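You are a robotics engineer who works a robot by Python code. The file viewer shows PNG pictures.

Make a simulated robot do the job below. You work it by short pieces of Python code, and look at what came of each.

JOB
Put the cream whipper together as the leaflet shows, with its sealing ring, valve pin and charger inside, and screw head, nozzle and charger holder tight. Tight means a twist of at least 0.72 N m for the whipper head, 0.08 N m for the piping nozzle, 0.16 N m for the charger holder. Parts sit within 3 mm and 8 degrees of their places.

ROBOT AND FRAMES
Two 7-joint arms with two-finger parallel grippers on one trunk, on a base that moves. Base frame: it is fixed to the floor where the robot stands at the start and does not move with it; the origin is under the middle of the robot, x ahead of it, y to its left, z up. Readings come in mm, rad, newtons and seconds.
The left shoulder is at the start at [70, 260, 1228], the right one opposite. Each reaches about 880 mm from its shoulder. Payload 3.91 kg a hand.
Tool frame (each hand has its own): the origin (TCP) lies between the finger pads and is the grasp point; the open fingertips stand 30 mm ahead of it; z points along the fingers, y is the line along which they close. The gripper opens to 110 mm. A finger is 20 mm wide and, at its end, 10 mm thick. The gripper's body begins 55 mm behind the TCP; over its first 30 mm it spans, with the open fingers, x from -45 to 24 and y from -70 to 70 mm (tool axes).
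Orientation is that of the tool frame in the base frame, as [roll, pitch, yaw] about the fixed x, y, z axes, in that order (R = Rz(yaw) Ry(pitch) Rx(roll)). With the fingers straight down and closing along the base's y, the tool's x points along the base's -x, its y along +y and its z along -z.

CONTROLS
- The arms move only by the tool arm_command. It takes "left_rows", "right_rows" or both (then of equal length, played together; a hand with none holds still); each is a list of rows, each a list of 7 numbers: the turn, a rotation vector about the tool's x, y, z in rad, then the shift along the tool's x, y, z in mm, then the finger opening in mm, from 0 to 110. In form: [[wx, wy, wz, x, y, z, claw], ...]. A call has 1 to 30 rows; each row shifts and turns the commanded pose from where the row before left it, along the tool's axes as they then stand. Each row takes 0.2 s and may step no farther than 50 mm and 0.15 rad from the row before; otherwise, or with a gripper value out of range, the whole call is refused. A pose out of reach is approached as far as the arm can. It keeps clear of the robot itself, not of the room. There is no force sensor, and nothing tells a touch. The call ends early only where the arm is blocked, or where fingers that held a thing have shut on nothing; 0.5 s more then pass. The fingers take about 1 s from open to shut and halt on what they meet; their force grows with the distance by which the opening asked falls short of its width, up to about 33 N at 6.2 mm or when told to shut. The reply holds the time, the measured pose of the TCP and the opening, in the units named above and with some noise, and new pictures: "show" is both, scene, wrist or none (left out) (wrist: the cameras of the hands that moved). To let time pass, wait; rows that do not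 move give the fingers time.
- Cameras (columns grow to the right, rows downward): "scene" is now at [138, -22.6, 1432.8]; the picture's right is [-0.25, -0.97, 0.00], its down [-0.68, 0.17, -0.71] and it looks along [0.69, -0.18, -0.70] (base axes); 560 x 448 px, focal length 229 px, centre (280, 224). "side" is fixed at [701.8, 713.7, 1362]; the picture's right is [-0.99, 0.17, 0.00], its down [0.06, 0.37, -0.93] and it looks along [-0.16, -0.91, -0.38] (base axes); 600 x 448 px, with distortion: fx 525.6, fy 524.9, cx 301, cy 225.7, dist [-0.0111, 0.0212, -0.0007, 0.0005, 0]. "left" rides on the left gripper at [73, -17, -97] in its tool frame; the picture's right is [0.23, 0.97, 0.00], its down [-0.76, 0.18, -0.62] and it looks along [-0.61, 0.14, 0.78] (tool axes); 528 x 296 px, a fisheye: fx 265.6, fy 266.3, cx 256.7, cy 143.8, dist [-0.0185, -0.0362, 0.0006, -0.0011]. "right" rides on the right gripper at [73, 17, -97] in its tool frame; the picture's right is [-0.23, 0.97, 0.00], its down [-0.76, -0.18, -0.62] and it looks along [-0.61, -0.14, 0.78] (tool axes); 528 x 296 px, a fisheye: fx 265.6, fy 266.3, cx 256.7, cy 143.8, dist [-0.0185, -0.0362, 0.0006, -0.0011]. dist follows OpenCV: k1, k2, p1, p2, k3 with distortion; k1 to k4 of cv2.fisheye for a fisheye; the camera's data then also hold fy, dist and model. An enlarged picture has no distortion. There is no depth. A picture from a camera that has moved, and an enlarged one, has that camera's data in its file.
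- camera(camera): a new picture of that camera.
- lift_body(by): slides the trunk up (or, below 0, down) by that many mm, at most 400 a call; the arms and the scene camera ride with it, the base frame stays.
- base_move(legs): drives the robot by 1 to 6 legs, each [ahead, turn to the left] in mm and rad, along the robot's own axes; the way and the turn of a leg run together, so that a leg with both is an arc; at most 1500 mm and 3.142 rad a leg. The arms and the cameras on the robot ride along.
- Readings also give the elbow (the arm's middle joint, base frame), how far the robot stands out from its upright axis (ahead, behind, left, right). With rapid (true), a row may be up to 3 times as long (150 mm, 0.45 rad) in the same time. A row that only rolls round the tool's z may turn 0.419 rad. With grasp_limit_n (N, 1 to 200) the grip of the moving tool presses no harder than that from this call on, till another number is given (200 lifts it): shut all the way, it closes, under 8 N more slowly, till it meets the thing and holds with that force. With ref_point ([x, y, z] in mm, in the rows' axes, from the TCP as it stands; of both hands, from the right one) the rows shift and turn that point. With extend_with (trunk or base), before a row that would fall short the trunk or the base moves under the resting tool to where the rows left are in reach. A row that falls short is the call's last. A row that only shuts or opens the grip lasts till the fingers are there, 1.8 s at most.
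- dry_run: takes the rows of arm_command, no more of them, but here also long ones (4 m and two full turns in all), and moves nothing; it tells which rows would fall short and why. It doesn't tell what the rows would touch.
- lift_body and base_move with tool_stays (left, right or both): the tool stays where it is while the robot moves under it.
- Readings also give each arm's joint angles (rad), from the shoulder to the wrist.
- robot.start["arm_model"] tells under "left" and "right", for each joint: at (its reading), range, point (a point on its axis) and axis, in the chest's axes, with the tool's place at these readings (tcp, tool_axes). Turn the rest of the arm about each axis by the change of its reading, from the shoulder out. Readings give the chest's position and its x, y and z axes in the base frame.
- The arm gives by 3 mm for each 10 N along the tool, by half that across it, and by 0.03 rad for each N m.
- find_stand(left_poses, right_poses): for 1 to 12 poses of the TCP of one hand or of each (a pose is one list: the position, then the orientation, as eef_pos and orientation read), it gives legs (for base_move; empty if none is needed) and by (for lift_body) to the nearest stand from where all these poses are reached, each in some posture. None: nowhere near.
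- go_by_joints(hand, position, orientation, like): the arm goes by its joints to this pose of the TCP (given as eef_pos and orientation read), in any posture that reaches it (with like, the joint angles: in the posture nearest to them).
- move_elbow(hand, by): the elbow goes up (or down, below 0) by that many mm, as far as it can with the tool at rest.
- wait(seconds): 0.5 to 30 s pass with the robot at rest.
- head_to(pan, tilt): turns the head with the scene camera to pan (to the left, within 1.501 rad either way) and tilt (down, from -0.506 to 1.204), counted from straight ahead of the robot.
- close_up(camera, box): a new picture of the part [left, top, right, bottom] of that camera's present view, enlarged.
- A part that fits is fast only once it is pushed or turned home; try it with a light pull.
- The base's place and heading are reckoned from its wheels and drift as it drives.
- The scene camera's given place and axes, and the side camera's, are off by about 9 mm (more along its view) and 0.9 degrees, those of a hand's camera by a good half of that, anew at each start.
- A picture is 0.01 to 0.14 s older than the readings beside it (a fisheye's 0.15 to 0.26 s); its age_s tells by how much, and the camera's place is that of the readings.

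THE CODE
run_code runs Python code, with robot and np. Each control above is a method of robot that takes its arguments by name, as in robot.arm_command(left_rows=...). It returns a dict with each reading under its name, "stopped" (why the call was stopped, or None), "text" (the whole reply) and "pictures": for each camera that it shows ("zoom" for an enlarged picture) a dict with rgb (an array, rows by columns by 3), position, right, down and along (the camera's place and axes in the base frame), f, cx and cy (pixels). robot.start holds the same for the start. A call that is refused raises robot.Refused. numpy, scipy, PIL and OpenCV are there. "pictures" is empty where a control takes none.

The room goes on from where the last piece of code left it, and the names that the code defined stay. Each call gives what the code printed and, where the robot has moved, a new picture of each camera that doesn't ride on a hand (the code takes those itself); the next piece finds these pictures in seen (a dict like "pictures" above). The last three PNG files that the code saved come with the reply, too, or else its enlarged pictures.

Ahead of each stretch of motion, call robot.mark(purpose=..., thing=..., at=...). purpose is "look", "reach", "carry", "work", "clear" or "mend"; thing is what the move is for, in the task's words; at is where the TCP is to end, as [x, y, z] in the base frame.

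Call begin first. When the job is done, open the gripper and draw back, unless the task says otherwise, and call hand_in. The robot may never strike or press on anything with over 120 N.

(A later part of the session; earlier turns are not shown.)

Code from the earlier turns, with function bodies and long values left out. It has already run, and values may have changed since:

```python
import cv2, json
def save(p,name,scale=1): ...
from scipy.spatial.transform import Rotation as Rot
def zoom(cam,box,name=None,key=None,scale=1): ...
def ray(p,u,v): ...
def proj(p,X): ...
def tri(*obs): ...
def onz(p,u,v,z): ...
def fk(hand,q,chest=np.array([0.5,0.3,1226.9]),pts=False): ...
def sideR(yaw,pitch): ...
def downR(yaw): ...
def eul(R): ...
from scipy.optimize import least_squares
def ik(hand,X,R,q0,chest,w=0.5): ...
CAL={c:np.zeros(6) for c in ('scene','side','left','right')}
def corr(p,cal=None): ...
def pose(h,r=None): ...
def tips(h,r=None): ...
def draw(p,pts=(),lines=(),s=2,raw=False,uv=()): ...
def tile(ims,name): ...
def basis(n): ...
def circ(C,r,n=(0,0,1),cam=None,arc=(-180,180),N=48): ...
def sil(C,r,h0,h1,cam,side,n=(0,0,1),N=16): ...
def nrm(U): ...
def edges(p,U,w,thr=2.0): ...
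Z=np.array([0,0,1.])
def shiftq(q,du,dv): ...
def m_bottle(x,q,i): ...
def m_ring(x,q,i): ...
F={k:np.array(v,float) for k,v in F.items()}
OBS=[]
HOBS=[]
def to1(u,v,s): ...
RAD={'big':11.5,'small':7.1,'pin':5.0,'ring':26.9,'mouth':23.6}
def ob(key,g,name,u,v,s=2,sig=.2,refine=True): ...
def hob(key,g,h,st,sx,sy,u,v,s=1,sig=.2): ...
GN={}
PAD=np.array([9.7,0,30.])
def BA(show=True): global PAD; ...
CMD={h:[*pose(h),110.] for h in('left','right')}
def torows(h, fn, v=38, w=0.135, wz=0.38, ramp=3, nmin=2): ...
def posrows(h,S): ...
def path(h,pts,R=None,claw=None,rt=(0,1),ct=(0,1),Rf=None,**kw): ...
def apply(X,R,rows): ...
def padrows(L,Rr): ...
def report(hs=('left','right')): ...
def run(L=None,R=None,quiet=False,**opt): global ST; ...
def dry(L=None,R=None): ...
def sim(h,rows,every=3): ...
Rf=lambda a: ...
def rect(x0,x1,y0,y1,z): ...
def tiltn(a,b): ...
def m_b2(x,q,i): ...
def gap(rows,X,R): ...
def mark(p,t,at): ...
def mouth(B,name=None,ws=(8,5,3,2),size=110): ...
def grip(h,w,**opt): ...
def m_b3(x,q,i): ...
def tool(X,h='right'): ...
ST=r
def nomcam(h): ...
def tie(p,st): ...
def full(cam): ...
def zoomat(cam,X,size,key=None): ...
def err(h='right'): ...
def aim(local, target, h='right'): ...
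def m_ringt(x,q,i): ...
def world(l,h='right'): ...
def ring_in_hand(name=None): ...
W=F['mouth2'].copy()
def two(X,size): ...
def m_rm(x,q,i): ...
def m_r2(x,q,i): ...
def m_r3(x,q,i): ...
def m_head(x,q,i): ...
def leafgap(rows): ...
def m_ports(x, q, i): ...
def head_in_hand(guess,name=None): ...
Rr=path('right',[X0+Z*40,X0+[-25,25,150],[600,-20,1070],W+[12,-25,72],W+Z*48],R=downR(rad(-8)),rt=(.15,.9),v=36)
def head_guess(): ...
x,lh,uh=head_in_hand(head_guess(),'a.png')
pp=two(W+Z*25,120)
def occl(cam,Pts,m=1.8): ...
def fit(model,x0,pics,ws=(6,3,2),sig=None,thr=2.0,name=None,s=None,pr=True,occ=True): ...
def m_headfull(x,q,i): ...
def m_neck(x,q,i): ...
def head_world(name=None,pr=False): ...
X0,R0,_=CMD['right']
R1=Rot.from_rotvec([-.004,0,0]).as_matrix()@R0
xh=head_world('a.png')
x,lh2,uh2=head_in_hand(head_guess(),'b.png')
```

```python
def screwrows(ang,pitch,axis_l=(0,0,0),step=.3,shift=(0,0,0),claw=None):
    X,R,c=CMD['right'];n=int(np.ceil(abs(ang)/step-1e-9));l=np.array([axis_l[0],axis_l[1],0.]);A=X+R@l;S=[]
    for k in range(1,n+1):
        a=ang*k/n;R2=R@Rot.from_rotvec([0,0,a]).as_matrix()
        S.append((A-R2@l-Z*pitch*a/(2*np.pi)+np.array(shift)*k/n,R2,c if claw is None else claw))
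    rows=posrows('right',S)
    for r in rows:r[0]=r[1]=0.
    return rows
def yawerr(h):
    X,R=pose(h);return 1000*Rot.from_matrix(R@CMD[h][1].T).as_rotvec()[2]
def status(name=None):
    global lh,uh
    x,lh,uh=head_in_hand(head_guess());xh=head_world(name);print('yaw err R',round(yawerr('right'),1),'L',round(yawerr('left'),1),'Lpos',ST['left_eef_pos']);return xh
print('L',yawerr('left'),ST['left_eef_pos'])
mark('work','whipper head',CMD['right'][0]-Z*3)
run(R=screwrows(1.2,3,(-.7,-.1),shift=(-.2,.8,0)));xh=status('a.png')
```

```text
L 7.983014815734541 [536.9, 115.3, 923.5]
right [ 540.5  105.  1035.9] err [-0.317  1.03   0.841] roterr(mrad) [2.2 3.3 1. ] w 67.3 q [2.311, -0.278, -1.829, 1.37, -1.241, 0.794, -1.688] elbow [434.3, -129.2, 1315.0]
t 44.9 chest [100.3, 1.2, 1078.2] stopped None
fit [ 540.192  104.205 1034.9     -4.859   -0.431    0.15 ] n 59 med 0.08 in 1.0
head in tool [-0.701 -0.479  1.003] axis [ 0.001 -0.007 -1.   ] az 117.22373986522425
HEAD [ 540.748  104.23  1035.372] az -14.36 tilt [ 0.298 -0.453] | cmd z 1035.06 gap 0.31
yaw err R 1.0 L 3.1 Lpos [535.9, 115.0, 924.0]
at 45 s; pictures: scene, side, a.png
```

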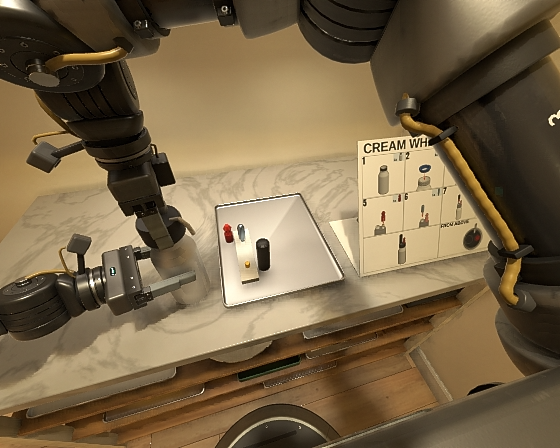

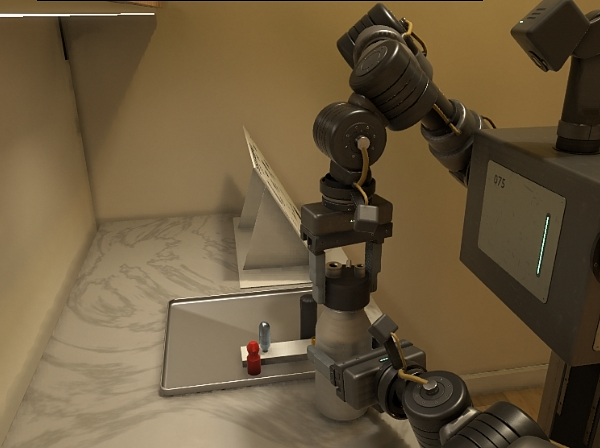

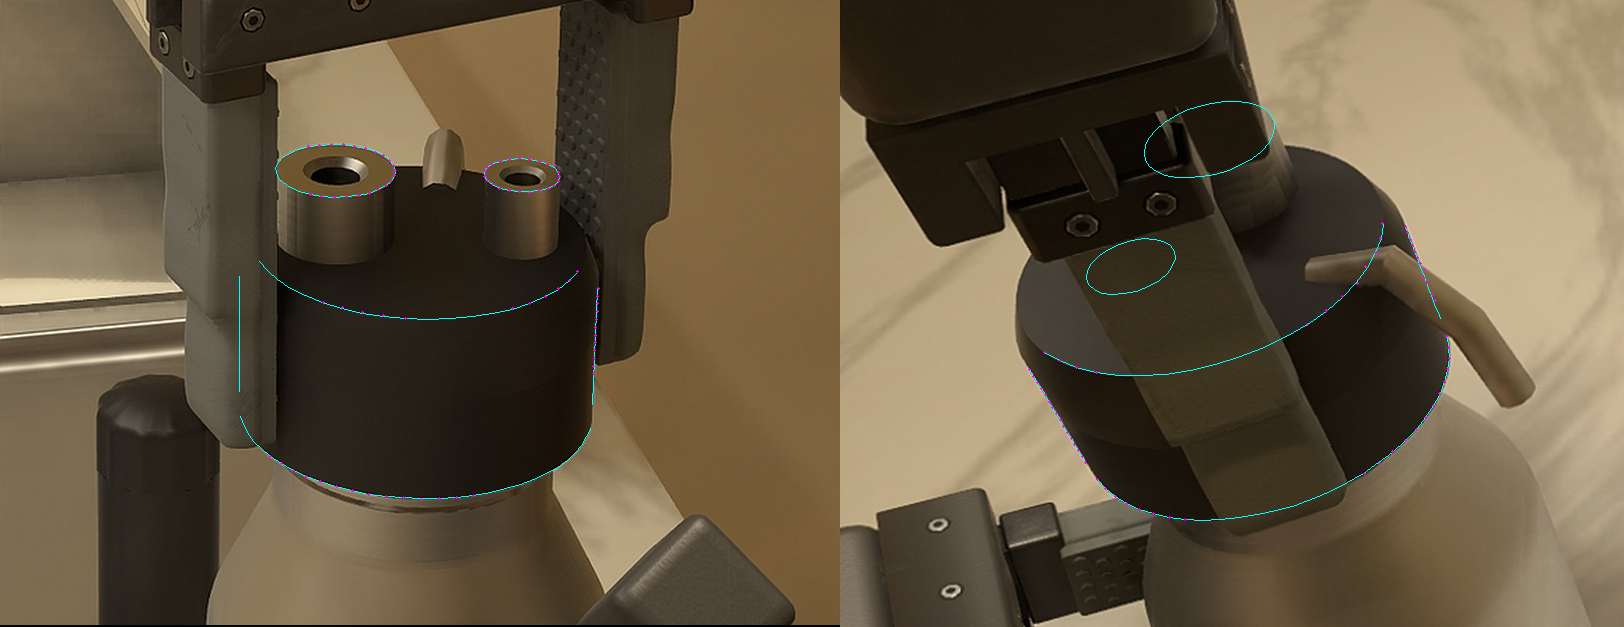

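```python
def azh(): return np.degrees(np.arctan2(uh[1],uh[0]))
az0=azh()
for k in range(3):
    run(R=screwrows(1.5,3,(-.7,-.1)));xh=status('abc'[k]+'.png')
    if ST['stopped'] or yawerr('right')>14 or abs(azh()-az0)>1.5 or abs(xh[2]-CMD['right'][0][2])>2.5: break
print(ST['text'])
```

```text
right [ 541.8  104.1 1036.1] err [0.222 0.722 1.755] roterr(mrad) [ 8.9  9.9 -1. ] w 67.3 q [2.306, -0.271, -1.824, 1.372, -1.239, 0.791, -0.188] elbow [439.2, -129.5, 1309.7]
t 46.4 chest [99.8, -0.3, 1077.6] stopped None
fit [ 540.91   104.29  1035.038  -34.861    0.099    0.725] n 63 med 0.2 in 0.98
head in tool [-0.786 -0.437  1.072] axis [-0.005 -0.014 -1.   ] az 117.1152931322422
HEAD [ 541.687  104.088 1034.727] az -99.67 tilt [0.394 0.096] | cmd z 1034.35 gap 0.38
yaw err R -1.0 L 6.4 Lpos [536.4, 114.7, 924.1]
right [ 540.   103.  1034.2] err [-1.042  0.423  0.568] roterr(mrad) [ 7.3 -5.8  3. ] w 67.3 q [2.316, -0.265, -1.831, 1.396, -1.216, 0.778, 1.335] elbow [437.0, -133.7, 1312.1]
t 47.8 chest [99.7, -0.2, 1077.2] stopped None
fit [ 540.141  103.875 1033.091   60.845    0.326    0.166] n 63 med 0.23 in 0.97
head in tool [-0.761 -0.445  1.113] axis [-0.001 -0.01  -1.   ] az 117.22507945215844
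HEAD [ 540.85   103.797 1033.861] az 173.82 tilt [ 0.396 -0.199] | cmd z 1033.63 gap 0.23
yaw err R 3.0 L 4.1 Lpos [536.0, 114.5, 924.0]
right [ 539.7  103.7 1033.8] err [-0.505  0.644  0.886] roterr(mrad) [ 1.2 -2.4 -3. ] w 67.3 q [2.293, -0.271, -1.799, 1.377, -1.278, 0.763, 2.81] elbow [440.7, -131.3, 1306.5]
t 49.3 chest [99.9, -0.3, 1077.2] stopped None
fit [ 540.372  103.556 1032.925   30.756   -0.721   -0.82 ] n 63 med 0.18 in 0.97
head in tool [-0.546 -0.414  0.877] axis [ 0.009 -0.008 -1.   ] az 117.1338690691148
HEAD [ 540.614  102.985 1033.196] az 87.83 tilt [ 0.168 -0.092] | cmd z 1032.91 gap 0.28
yaw err R -3.0 L 3.1 Lpos [536.5, 116.6, 923.6]
time: 49.3
left_eef_pos: [536.5, 116.6, 923.6]
left_orientation: [-3.133, -1.398, -1.262]
left_gripper_width: 79.4
left_joint angles: [1.175, 1.075, -1.524, 2.337, -0.075, -0.049, -1.913]
left_elbow: [361.1, 578.3, 999.6]
right_eef_pos: [539.7, 103.7, 1033.8]
right_orientation: [-3.138, 0.001, -2.701]
right_gripper_width: 67.3
right_joint angles: [2.293, -0.271, -1.799, 1.377, -1.278, 0.763, 2.81]
right_elbow: [440.7, -131.3, 1306.5]
right joints allow a turn about the tool's z of: [0.175, -0.873]
trunk travel left (down, up): [-588.0, 352.0]
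robot x, y, heading: [101.0, -0.8, -0.003]
stands out: [494.0, 284.0, 645.0, 330.0]
chest position: [99.9, -0.3, 1077.2]
chest axes: [[1.0, -0.0014, -0.0001], [0.0014, 1.0, -0.0004], [0.0001, 0.0004, 1.0]]
head pan, tilt: [-0.251, 0.78]
at 49 s; pictures: scene, side, a.png, b.png, c.png
```

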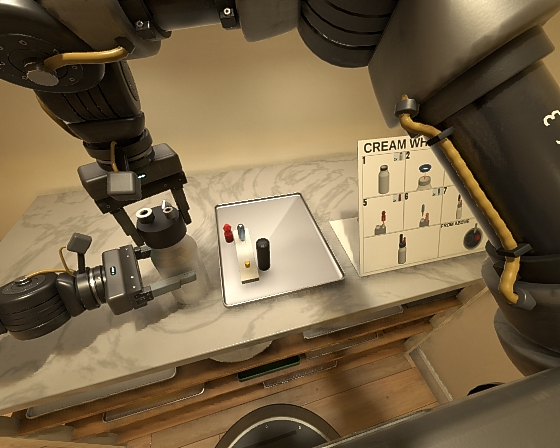

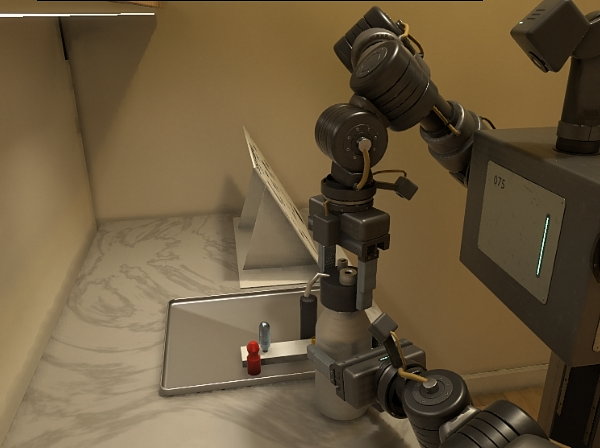

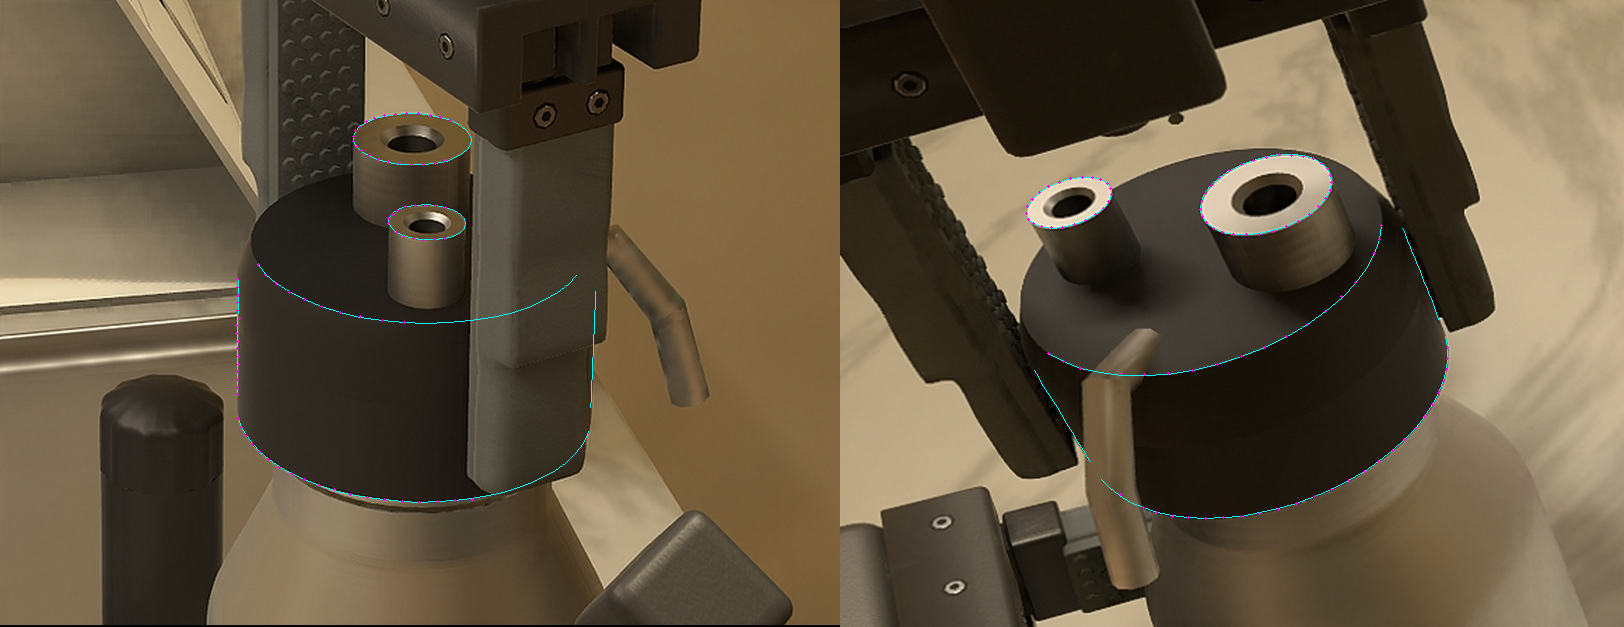

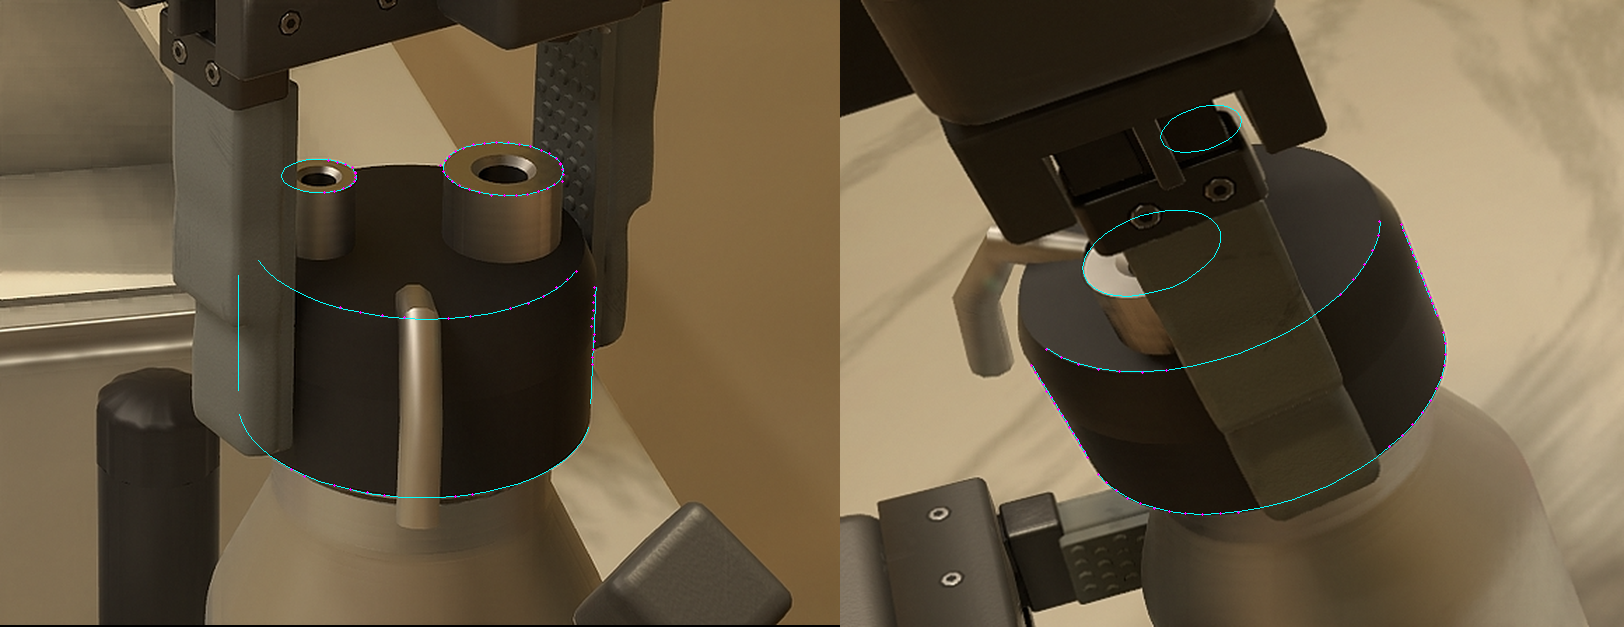

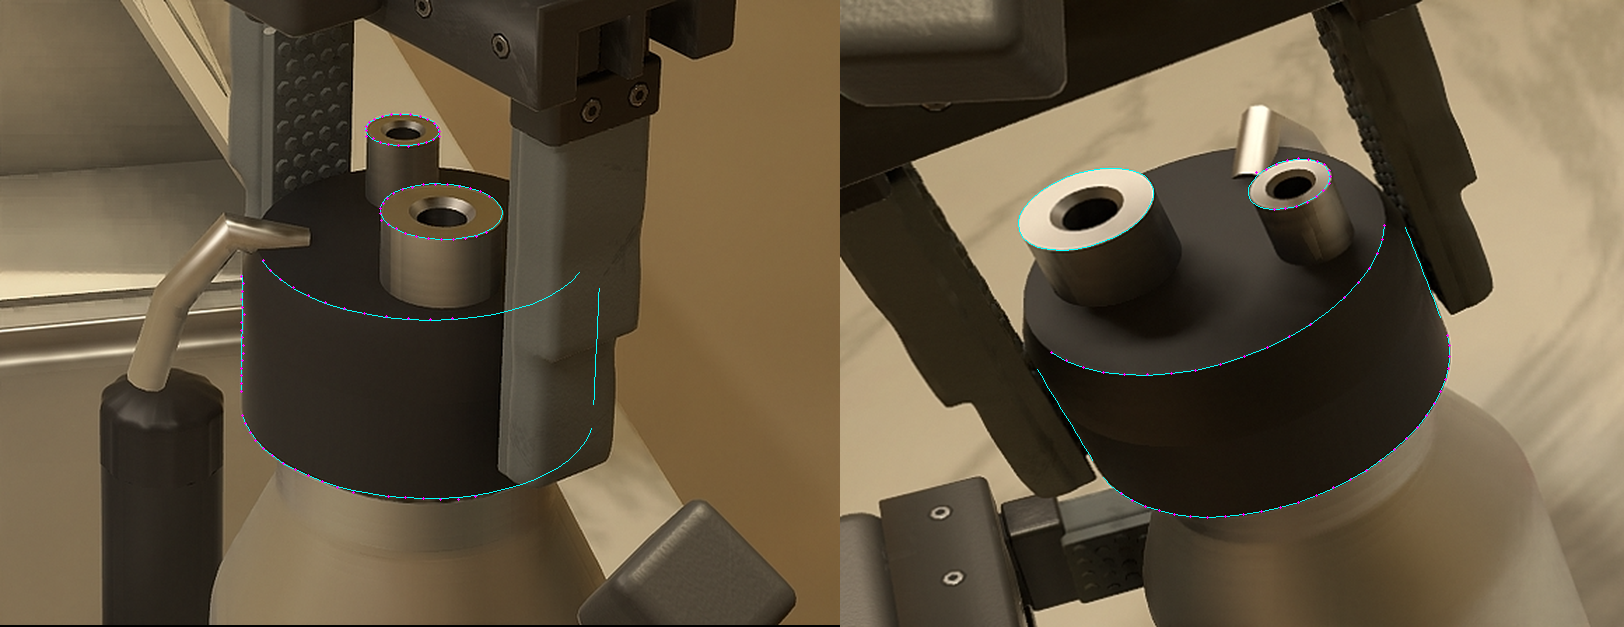

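```python
def spinrows(angs,dzs,claws,end=None):
    X,R,c=CMD['right'];S=[];a=0;z=0;n=len(angs)
    e=np.zeros(3) if end is None else np.asarray(end)
    for k,(da,dz,cl) in enumerate(zip(angs,dzs,claws)):
        a+=da;z+=dz;S.append((X+Z*z+e*(k+1)/n,R@Rot.from_rotvec([0,0,a]).as_matrix(),cl))
    rows=posrows('right',S)
    for r in rows:r[0]=r[1]=0.
    return rows
HW=xh.copy()
mark('reach','whipper head',CMD['right'][0]+Z*2)
grip('right',84)
angs=[0,-.03,-.2]+[-.41]*12+[-.33,-.17,-.05,0];print(sum(angs))
dzs=[14,24,12]+[0]*12+[-8,-16,-16,-7.5]
Rr=spinrows(angs,dzs,[84]*len(angs))
dry(None,Rr)
try:
    run(R=Rr)
except robot.Refused as e: print('refused',e)
pp=two(HW[:3]-Z*15,120);xh=fit(m_headfull,HW,pp,name='a.png');print(tool(xh[:3]))
```

```text
right [ 539.1  103.7 1033. ] err [-1.105  0.644  0.086] roterr(mrad) [ 1.2 -2.4 -5. ] w 84.4 q [2.292, -0.271, -1.799, 1.377, -1.278, 0.759, 2.812] elbow [442.1, -132.9, 1306.9]
t 49.9 chest [98.9, 0.6, 1077.4] stopped None
-5.7
rows 19
right hand would fall short: row 3, 4, 5, 6, 7, 8, 9, 10, 11, 12, 13, 14, 15, 16, 17, 18, 19 (row 3: the arm would meet the robot's body; short by 9.0 mm and 0.157 rad; another posture of the arm reaches the last pose; with extend_with the robot looks for a place from which the rows are in reach)
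refused row 3 steps farther than a row can; nothing moved
fit [ 540.732  103.681 1033.147   30.64     0.245    0.125] n 202 med 0.25 in 0.96
[-1.47  -0.71  -0.143]
at 50 s; pictures: scene, side, a.png
```

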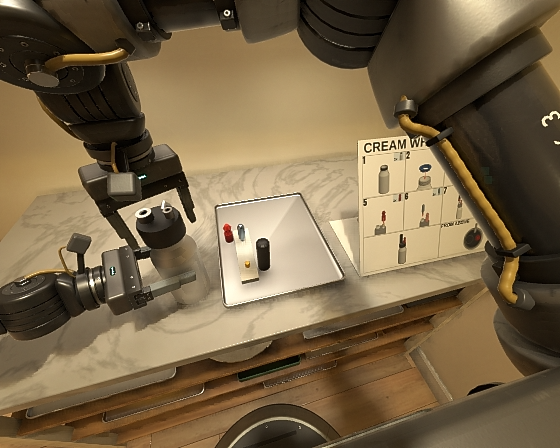

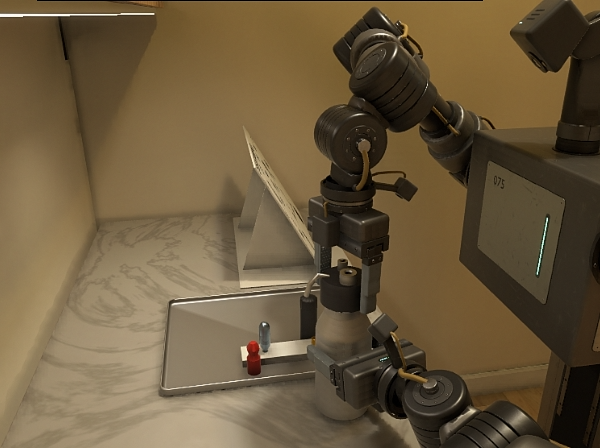

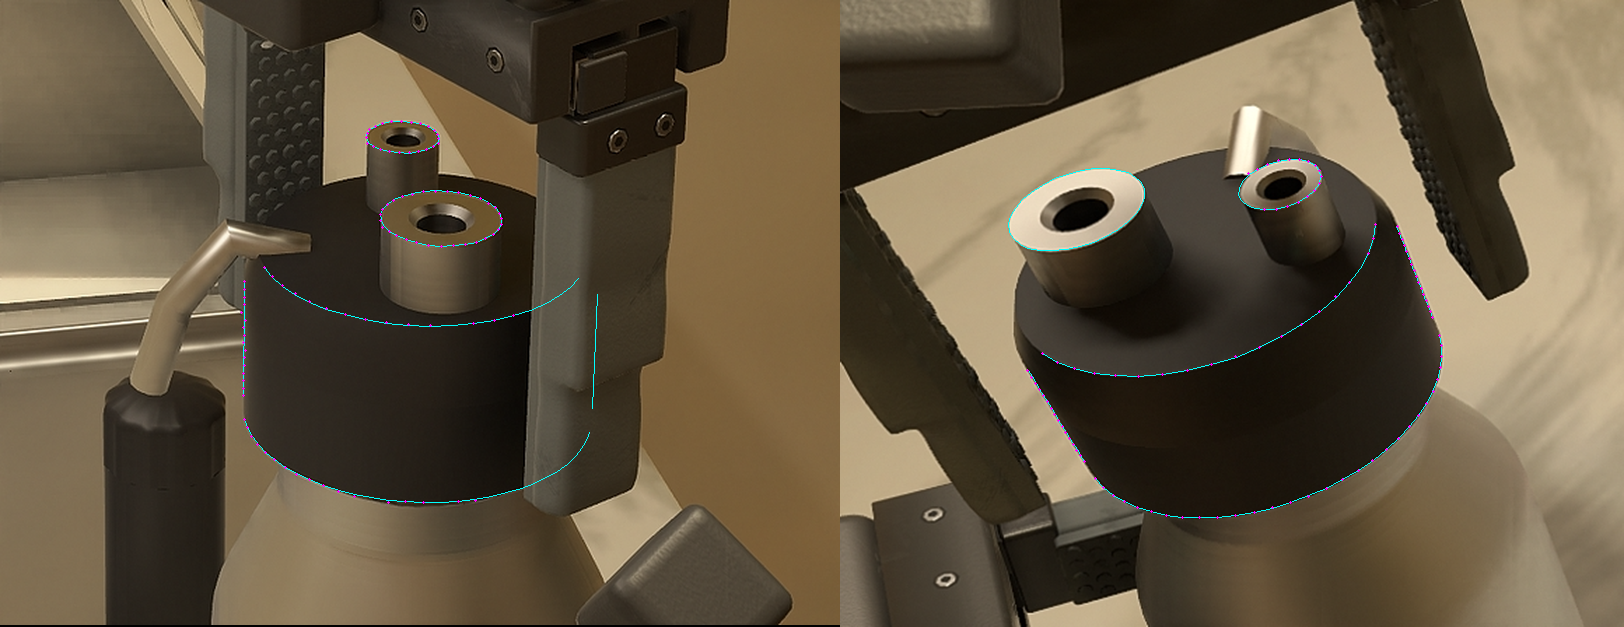

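```python
def evalstand(th,dz):
    Rz=Rot.from_euler('z',th).as_matrix();ch=np.array([99,0.5,1077.5+dz])
    print('turn',th,'lift',dz)
    for h,X,R in [('right',[541,104,1030],downR(-2)),('right',[541,122,1120],downR(-2)),('right',[552,117,1205],downR(-2)),('right',[530,117,1205],downR(-2)),('right',[556,-24,868],downR(-2)),('right',[663,10,860],downR(-2)),('left',CMD['left'][0],CMD['left'][1])]:
        q0=np.array(ST[h+'_joint angles']);
        if h=='right':q0[6]=-1
        q,e=ik(h,Rz.T@(np.array(X)-ch),Rz.T@R,q0,np.zeros(3));print('  ',h,np.round(X),np.round(q,2),round(e,1),np.round(Rz@fk(h,q,np.zeros(3),True)[2][3]+ch))
for th in(0,.25,.35):evalstand(th,0)
evalstand(.25,60)
print(robot.find_stand(left_poses=[[*CMD['left'][0],*eul(CMD['left'][1])]],right_poses=[[*X,*eul(downR(-1.5))] for X in([541,104,1030],[541,122,1205],[556,-24,868],[663,10,860])])['text'])
S=corr(full('scene'))
for zz in (150,250):print([np.round(onz(S,*uv,zz))[:2] for uv in [(218,447),(240,415),(280,403),(315,413),(340,434)]])
print('shelf',onz(S,300,385,0),onz(S,300,385,80))
```

```text
turn 0 lift 0
   right [ 541  104 1030] [ 2.29 -0.27 -1.81  1.38 -1.27  0.76 -1.03] 0.0 [ 443. -130. 1306.]
   right [ 541  122 1120] [ 2.6  -0.37 -2.12  1.23 -0.85  1.2  -0.92] 0.0 [ 358.  -98. 1364.]
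   right [ 552  117 1205] [ 2.71 -0.37 -2.5   1.06  0.3   1.51 -0.12] 1.0 [ 337. -105. 1381.]
   right [ 530  117 1205] [ 2.77 -0.37 -2.33  1.14 -0.36  1.48 -0.62] 0.0 [ 313. -101. 1391.]
   right [556 -24 868] [ 1.99  0.04 -1.95  1.84 -1.11  0.31 -0.92] 0.0 [ 520. -246. 1221.]
   right [663  10 860] [ 1.94 -0.14 -2.12  1.28 -1.08  0.52 -1.26] 0.0 [ 520. -179. 1197.]
   left [537. 115. 923.] [ 1.18  1.07 -1.52  2.33 -0.08 -0.04 -1.91] 0.0 [362. 578. 999.]
turn 0.25 lift 0
   right [ 541  104 1030] [ 2.25  0.03 -1.78  1.69 -1.3   0.66 -0.79] 0.0 [ 516. -144. 1312.]
   right [ 541  122 1120] [ 2.43 -0.07 -1.83  1.41 -1.42  0.89 -1.02] 0.0 [ 461. -118. 1357.]
   right [ 552  117 1205] [ 2.7  -0.23 -2.28  1.19 -1.19  1.36 -1.21] 0.0 [ 372.  -87. 1398.]
   right [ 530  117 1205] [ 2.7  -0.2  -2.16  1.24 -1.31  1.3  -1.22] 0.0 [ 372.  -96. 1402.]
   right [556 -24 868] [ 2.01  0.33 -1.99  2.12 -1.13  0.22 -0.71] 0.0 [ 581. -243. 1224.]
   right [663  10 860] [ 1.96  0.23 -2.09  1.64 -1.12  0.35 -1.07] 0.0 [ 587. -205. 1207.]
   left [537. 115. 923.] [ 1.26  0.72 -1.54  2.11 -0.17  0.07 -1.87] 0.0 [327. 562. 987.]
turn 0.35 lift 0
   right [ 541  104 1030] [ 2.26  0.15 -1.78  1.81 -1.3   0.64 -0.69] 0.0 [ 542. -144. 1313.]
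   right [ 541  122 1120] [ 2.42  0.06 -1.8   1.54 -1.44  0.85 -0.92] 0.0 [ 491. -125. 1358.]
   right [ 552  117 1205] [ 2.67 -0.1  -2.18  1.26 -1.41  1.24 -1.26] 0.0 [ 405.  -96. 1403.]
   right [ 530  117 1205] [ 2.67 -0.07 -2.07  1.33 -1.44  1.19 -1.19] 0.0 [ 407. -108. 1406.]
   right [556 -24 868] [ 2.04  0.44 -2.02  2.23 -1.13  0.19 -0.63] 0.0 [ 603. -239. 1225.]
   right [663  10 860] [ 1.98  0.37 -2.1   1.76 -1.13  0.31 -1.  ] 0.0 [ 610. -210. 1208.]
   left [537. 115. 923.] [ 1.29  0.59 -1.55  2.02 -0.2   0.13 -1.87] 0.0 [311. 552. 986.]
turn 0.25 lift 60
   right [ 541  104 1030] [ 2.15  0.04 -1.81  1.77 -1.23  0.52 -0.71] 0.0 [ 539. -138. 1338.]
   right [ 541  122 1120] [ 2.31 -0.02 -1.78  1.57 -1.34  0.74 -0.86] 0.0 [ 497. -126. 1386.]
   right [ 552  117 1205] [ 2.49 -0.1  -1.92  1.32 -1.44  0.99 -1.15] 0.0 [ 442. -112. 1429.]
   right [ 530  117 1205] [ 2.49 -0.07 -1.84  1.4  -1.44  0.96 -1.06] 0.0 [ 443. -121. 1432.]
   right [556 -24 868] [ 1.89  0.3  -2.06  2.09 -1.08  0.08 -0.73] 0.0 [ 596. -230. 1241.]
   right [663  10 860] [ 1.86  0.21 -2.13  1.61 -1.06  0.26 -1.07] 0.0 [ 598. -197. 1227.]
   left [537. 115. 923.] [ 1.15  0.71 -1.59  2.03 -0.12  0.11 -2.02] 0.0 [ 320.  555. 1012.]
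legs: [[0.0, -1.571], [-75.0, 0.0], [0.0, 1.571]]
by: 100.0
[array([314., 178.]), array([383.,  92.]), array([381., -64.]), array([ 319., -187.]), array([ 241., -256.])]
[array([307., 161.]), array([370.,  83.]), array([368., -60.]), array([ 312., -173.]), array([ 241., -235.])]
shelf [ 442.919 -177.027    0.   ] [ 430.01  -167.132   80.   ]
at 50 s; pictures: scene, side
```

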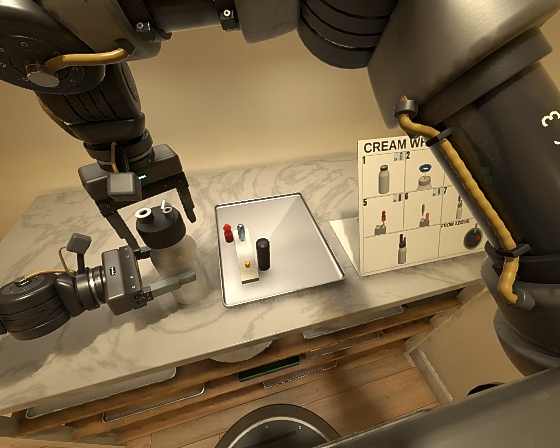

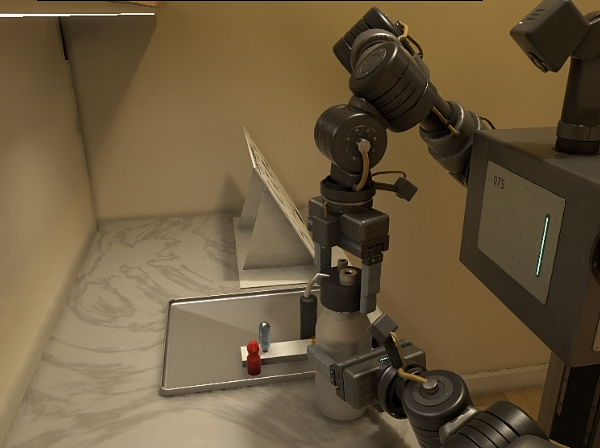

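```python
Rr=spinrows([-.1,-.145,-.145],[8,12,8],[84]*3)
r=robot.dry_run(right_rows=Rr);print(r['text'])
if 'every row' in r['text']:
    run(R=Rr)
    before=ST
    ST=robot.base_move(legs=[[0,0.35]],tool_stays='both');print(ST['text']);report()
```

```text
every row is in reach
right [ 539.3  103.7 1060.5] err [-0.905  0.644 -0.414] roterr(mrad) [ 3.  -2.6 -1. ] w 84.4 q [2.367, -0.283, -1.838, 1.332, -1.258, 0.855, 2.382] elbow [423.8, -125.7, 1326.6]
t 51.0 chest [98.5, 0.7, 1078.9] stopped None
time: 55.0
left_eef_pos: [535.8, 119.4, 923.7]
left_orientation: [-3.141, -1.401, -1.247]
left_gripper_width: 79.4
left_joint angles: [1.272, 0.599, -1.529, 2.028, -0.209, 0.124, -1.876]
left_elbow: [307.6, 553.2, 981.0]
right_eef_pos: [538.5, 107.7, 1061.5]
right_orientation: [-3.138, -0.004, -2.301]
right_gripper_width: 84.4
right_joint angles: [2.314, 0.141, -1.766, 1.756, -1.347, 0.71, 2.702]
right_elbow: [526.2, -139.8, 1329.4]
trunk travel left (down, up): [-587.0, 353.0]
robot x, y, heading: [97.1, 0.5, 0.359]
stands out: [509.0, 284.0, 512.0, 343.0]
chest position: [98.1, 0.8, 1078.5]
chest axes: [[0.9379, 0.347, -0.0002], [-0.347, 0.9379, -0.0004], [0.0, 0.0004, 1.0]]
head pan, tilt: [-0.251, 0.78]
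left [535.8 119.4 923.7] err [-0.801  3.938  0.5  ] roterr(mrad) [-4.5 -1.6 10.2] w 79.4 q [1.272, 0.599, -1.529, 2.028, -0.209, 0.124, -1.876] elbow [307.6, 553.2, 981.0]
right [ 538.5  107.7 1061.5] err [-1.705  4.644  0.586] roterr(mrad) [-1.4  0.   7. ] w 84.4 q [2.314, 0.141, -1.766, 1.756, -1.347, 0.71, 2.702] elbow [526.2, -139.8, 1329.4]
t 55.0 chest [98.1, 0.8, 1078.5] stopped None
at 55 s; pictures: scene, side
```

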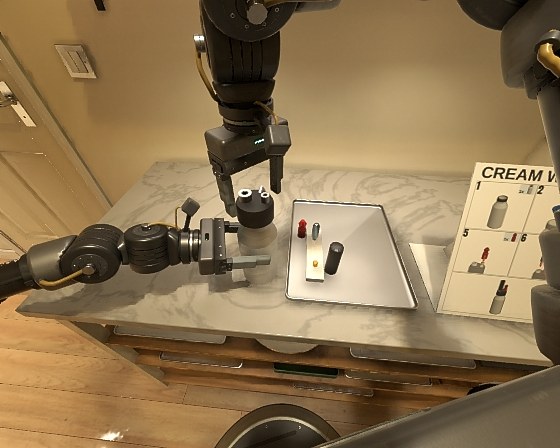

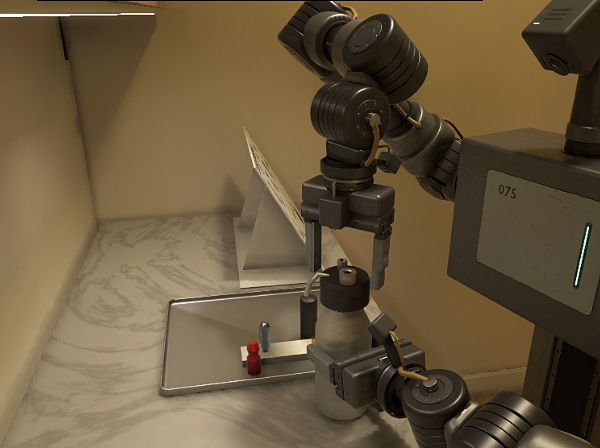

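```python
ST3=ST
p=zoomat('scene',[600,-20,850],170,'sc3_rack');draw(p,[F[k] for k in('c1','c2','c3','c4','pin','noz')]).save('a.png')
pp=two(HW[:3]+[0,4,-5],130);xh=fit(m_headfull,xh+[-1,4,0,0,0,0],pp,ws=(12,6,3,2),name='b.png');print(tool(xh[:3]))
x,l_,u_=head_in_hand(xh)
tile([draw(p,tips('right'),s=1.4) for p in pp],'c.png')
```

```text
fit [ 539.435  107.017 1034.129   30.784   -0.794   -0.513] n 176 med 0.3 in 0.78
[-0.224 -1.054 27.374]
fit [ 539.298  108.463 1033.95    30.801   -0.919   -0.894] n 74 med 0.07 in 0.99
head in tool [-1.211  0.013 27.545] axis [ 0.017 -0.003 -1.   ] az 139.92548053170268
at 55 s; pictures: a.png, b.png, c.png
```

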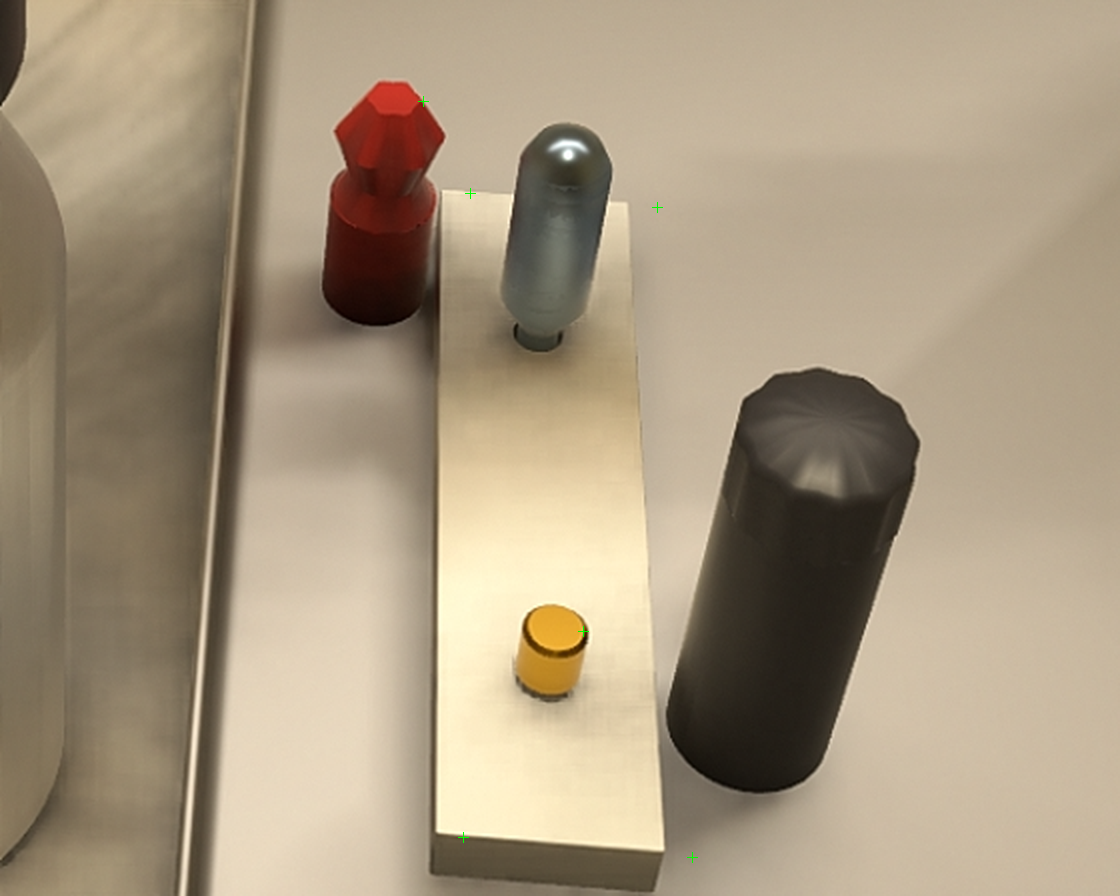

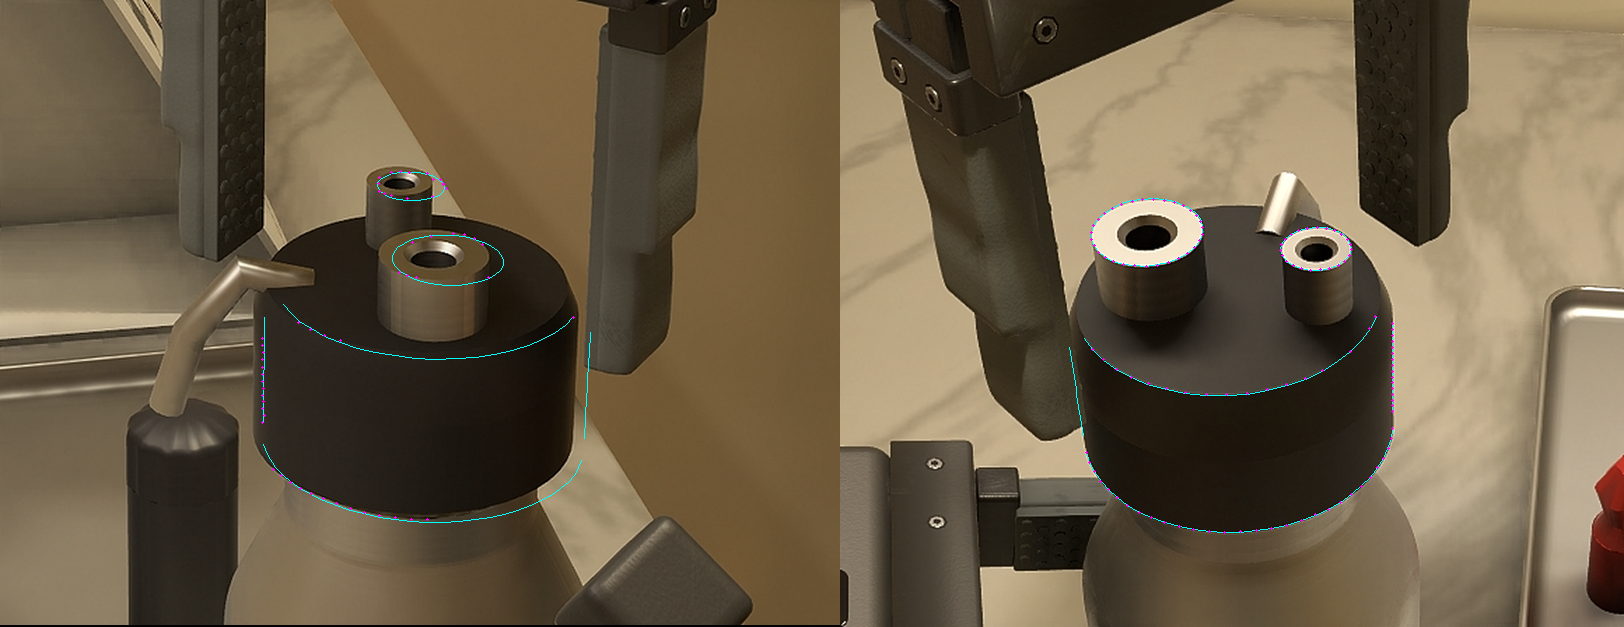

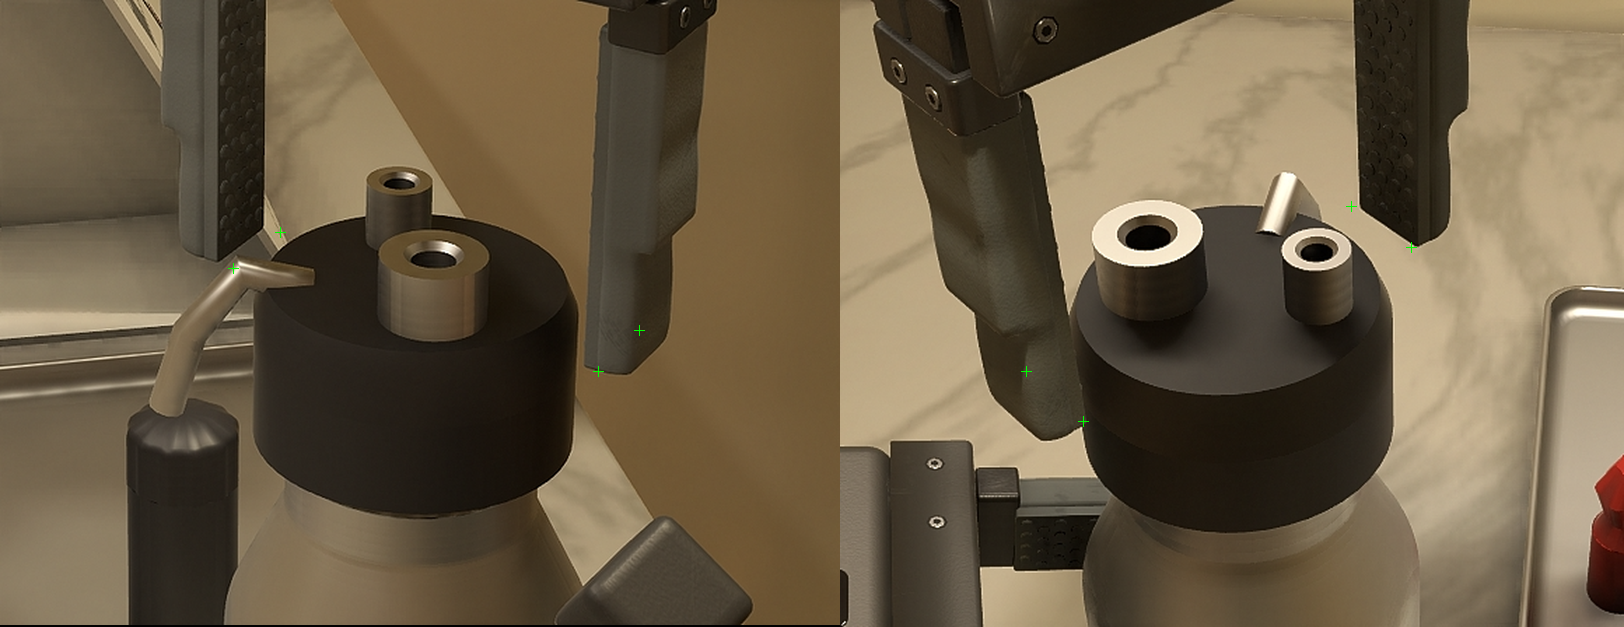

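```python
ob('sc3_rack',3,'c1',435,833);ob('sc3_rack',3,'c2',664,851);ob('sc3_rack',3,'c3',627,203);ob('sc3_rack',3,'c4',442,190);ob('sc3_rack',3,'noz',394,98);ob('sc3_rack',3,'pin',556,627)
u=np.array([np.cos(xh[3]/20),np.sin(xh[3]/20),0]);F['big3']=xh[:3]+15.9*u+14.15*Z;F['small3']=xh[:3]-18.9*u+14.15*Z;RAD['big3']=11.25;RAD['small3']=7.07
ob(pp[0],3,'big3',434,254,1.4);ob(pp[0],3,'small3',400,181,1.4);ob(pp[1],3,'big3',1147-840,232,1.4);ob(pp[1],3,'small3',1316-840,248,1.4)
p=zoomat('right',xh[:3],110)
for k in('big3','small3'):ob(p,3,k,*proj(corr(p),F[k]+x[:3]-xh[:3])[0],s=1)
hob(pp[0],3,'right',ST3,1,-1,264,228,1.4,.3);hob(pp[0],3,'right',ST3,-1,-1,217,263,1.4,.3)
hob(pp[1],3,'right',ST3,1,-1,1418-840,247,1.4,.3);hob(pp[1],3,'right',ST3,-1,-1,1359-840,208,1.4,.3)
print(tips('right'),proj(corr(pp[0]),tips('right'))*1.4,proj(corr(pp[1]),tips('right'))*1.4)
OD=np.zeros(6)
def BA(show=True):
    global PAD,OD
    cams=list(CAL);fs=sorted({o[2] for o in OBS})
    gs=sorted({(o[0]['cam'],o[1]) for o in OBS+HOBS if o[0]['cam']!='side'}|{(o[2],o[1]) for o in HOBS})
    x0=np.concatenate([CAL[c] for c in cams]+[F[f] for f in fs]+[GN.get(g,np.zeros(6)) for g in gs]+[PAD,OD])
    def un(x):
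        i=24;C={c:x[6*k:6*k+6] for k,c in enumerate(cams)};FF={f:x[i+3*k:i+3*k+3] for k,f in enumerate(fs)};i+=3*len(fs)
        G={g:x[i+6*k:i+6*k+6] for k,g in enumerate(gs)};return C,FF,G,x[-9:-6],x[-6:]
    def prep(p,u,v):
        q=corr(p,np.zeros(6));R=np.stack([q['right'],q['down'],q['along']],1);o,d=ray(q,u,v);return o,R,R.T@d
    A=[prep(o[0],o[3],o[4]) for o in OBS];B=[prep(o[0],o[6],o[7]) for o in HOBS];HP=[pose(o[2],o[3]) for o in HOBS]
    def rv(w): return cv2.Rodrigues(np.asarray(w,float))[0]
    def f(x):
        C,FF,G,pad,od=un(x);o=[];RC={c:rv(C[c][3:]) for c in C};RG={g:rv(G[g][3:]) for g in G}
        EP={0:od[:3]+od[3:],1:od[3:],2:od[3:]};EP={k:(rv([0,0,v[2]]),np.array([v[0],v[1],0])) for k,v in EP.items()}
        def res(cam,g,pre,X,sig):
            o_,R,d=pre;o_=o_+R@C[cam][:3];R=R@RC[cam]
            if g is not None and cam!='side':
                o_=o_+G[(cam,g)][:3];R=RG[(cam,g)]@R
                if g in EP:o_=EP[g][0]@o_+EP[g][1];R=EP[g][0]@R
            c=R.T@(X-o_);return (c[:2]-d[:2]/d[2]*c[2])/sig
        for ob_,pre in zip(OBS,A): o.append(res(ob_[0]['cam'],ob_[1],pre,FF[ob_[2]],ob_[5]))
        for (p,g,h,st,sx,sy,u,v,sig),pre,(X,R) in zip(HOBS,B,HP):
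            l=np.array([sx*pad[0],sy*(st[h+'_gripper_width']/2+pad[1]),pad[2]])
            if p['cam']==h: o.append(res(h,None,pre,X+R@l,sig))
            else:
                Y=X+G[(h,g)][:3]+RG[(h,g)]@R@l
                if g in EP:Y=EP[g][0]@Y+EP[g][1]
                o.append(res(p['cam'],g,pre,Y,sig))
        for c in cams: o.append(C[c]/(np.array([6,6,9,.01,.01,.01])*{'scene':1,'side':1.5}.get(c,.55)))
        for g in gs: o.append(G[g]/np.array([.7,.7,.7,.002,.002,.002])*(2 if g[0]=='scene' else 1))
        o.append((pad-[9.7,0,30])/[.3,.4,.4]);o.append(od/[2,2,.003,5,5,.01])
        zs=np.array([FF[k][2] for k in('c1','c2','c3','c4')]);o.append((zs-zs.mean())/.1)
        o.append(np.array([FF['mouth'][2]-FF['mouth2'][2]])/.15)
        return np.concatenate(o)
    s=least_squares(f,x0,loss='soft_l1',f_scale=2,x_scale='jac')
    C,FF,G,PAD,OD=un(s.x);CAL.update(C);F.update(FF);GN.update(G)
    if show:
        for c in C:print(c,C[c][:3],np.degrees(C[c][3:]))
        for k in FF:print(k,FF[k])
        for g in G:print(g,G[g][:3],G[g][3:]*1000)
        print(PAD,OD)
        r=s.fun[:2*(len(OBS)+len(HOBS))].reshape(-1,2);print('rms',np.sqrt((r**2).mean()))
        for o,rr in zip(OBS+HOBS,r):
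            if np.linalg.norm(rr)>2.5:print('  out',o[0]['cam'],o[1],o[2],rr)
BA()
xh=fit(m_headfull,xh,pp,ws=(8,4,2),name='b.png');print(tool(xh[:3]));x,l_,u_=head_in_hand(xh)
```

```text
sc3_rack pin [-0.107 -0.046  5.172]
 big3 [-0.135  0.073 11.146]
 small3 [-0.196 -0.112  6.965]
 big3 [ 0.006  0.057 11.21 ]
 small3 [0.009 0.183 7.025]
 big3 [-0.019 -0.065 11.248]
 small3 [-0.044 -0.223  7.113]
[[ 500.389  128.236 1031.389]
 [ 513.73   143.137 1031.309]
 [ 563.271   71.941 1031.692]
 [ 576.611   86.841 1031.612]] [[639.67  329.832]
 [598.25  370.874]
 [280.371 231.963]
 [233.493 268.481]] [[243.385 421.263]
 [186.767 370.999]
 [570.837 246.948]
 [511.366 205.877]]
scene [-3.694  2.013 -1.548] [ 0.35  -0.048 -0.675]
side [ 6.534  1.739 -3.74 ] [ 0.139 -0.567  0.163]
left [ 1.943 -1.143 -1.816] [-0.897  0.187  0.19 ]
right [-0.707  1.415 -7.003] [-0.532 -0.016 -0.401]
big [ 695.378 -131.384  874.268]
big3 [ 539.678  123.422 1048.352]
c1 [520.693   0.452 837.883]
c2 [521.559 -39.298 837.935]
c3 [680.608 -35.575 837.877]
c4 [679.77    3.834 837.85 ]
mouth [ 893.62   -58.083 1009.723]
mouth2 [ 538.746  109.418 1009.695]
noz [662.181  16.792 880.028]
pin [555.958 -18.557 853.319]
ring [ 523.019 -179.505  835.023]
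small [ 662.04  -121.522  874.296]
small3 [ 538.5     88.654 1048.291]
('left', 0) [-0.079  0.068 -0.003] [ 0.857 -1.063 -0.079]
('left', 1) [-0.252 -0.24   1.433] [-0.4    0.042 -0.4  ]
('right', 0) [ 0.256  0.083 -0.299] [-0.063  0.181 -0.126]
('right', 1) [ 0.067  0.394 -0.02 ] [ 0.092 -1.757 -0.601]
('right', 2) [-0.14   0.144 -0.017] [ 0.669 -0.349  0.726]
('right', 3) [ 0.362 -0.446 -0.734] [ 0.128 -0.225 -0.159]
('scene', 0) [-0.014 -0.037 -0.019] [-0.222  0.342 -0.007]
('scene', 1) [-0.001 -0.047 -0.089] [-0.033 -0.242  0.132]
('scene', 2) [ 0.051 -0.021  0.07 ] [ 0.009 -0.265 -0.159]
('scene', 3) [-0.078  0.099  0.035] [0.112 0.176 0.111]
[ 9.75   0.573 30.037] [ 0.989  0.028  0.001 -0.274  0.78   0.008]
rms 0.6278163332674965
  out left 0 noz [-1.476  5.755]
fit [ 539.154  107.443 1034.248   30.751    0.343   -0.267] n 233 med 0.24 in 0.97
[-0.354 -0.561 27.253]
fit [ 539.159  108.31  1034.285   30.808   -0.788   -0.695] n 74 med 0.04 in 0.99
head in tool [-1.003  0.013 27.211] axis [ 0.014 -0.002 -1.   ] az 139.90520872738318
at 55 s; pictures: b.png
```

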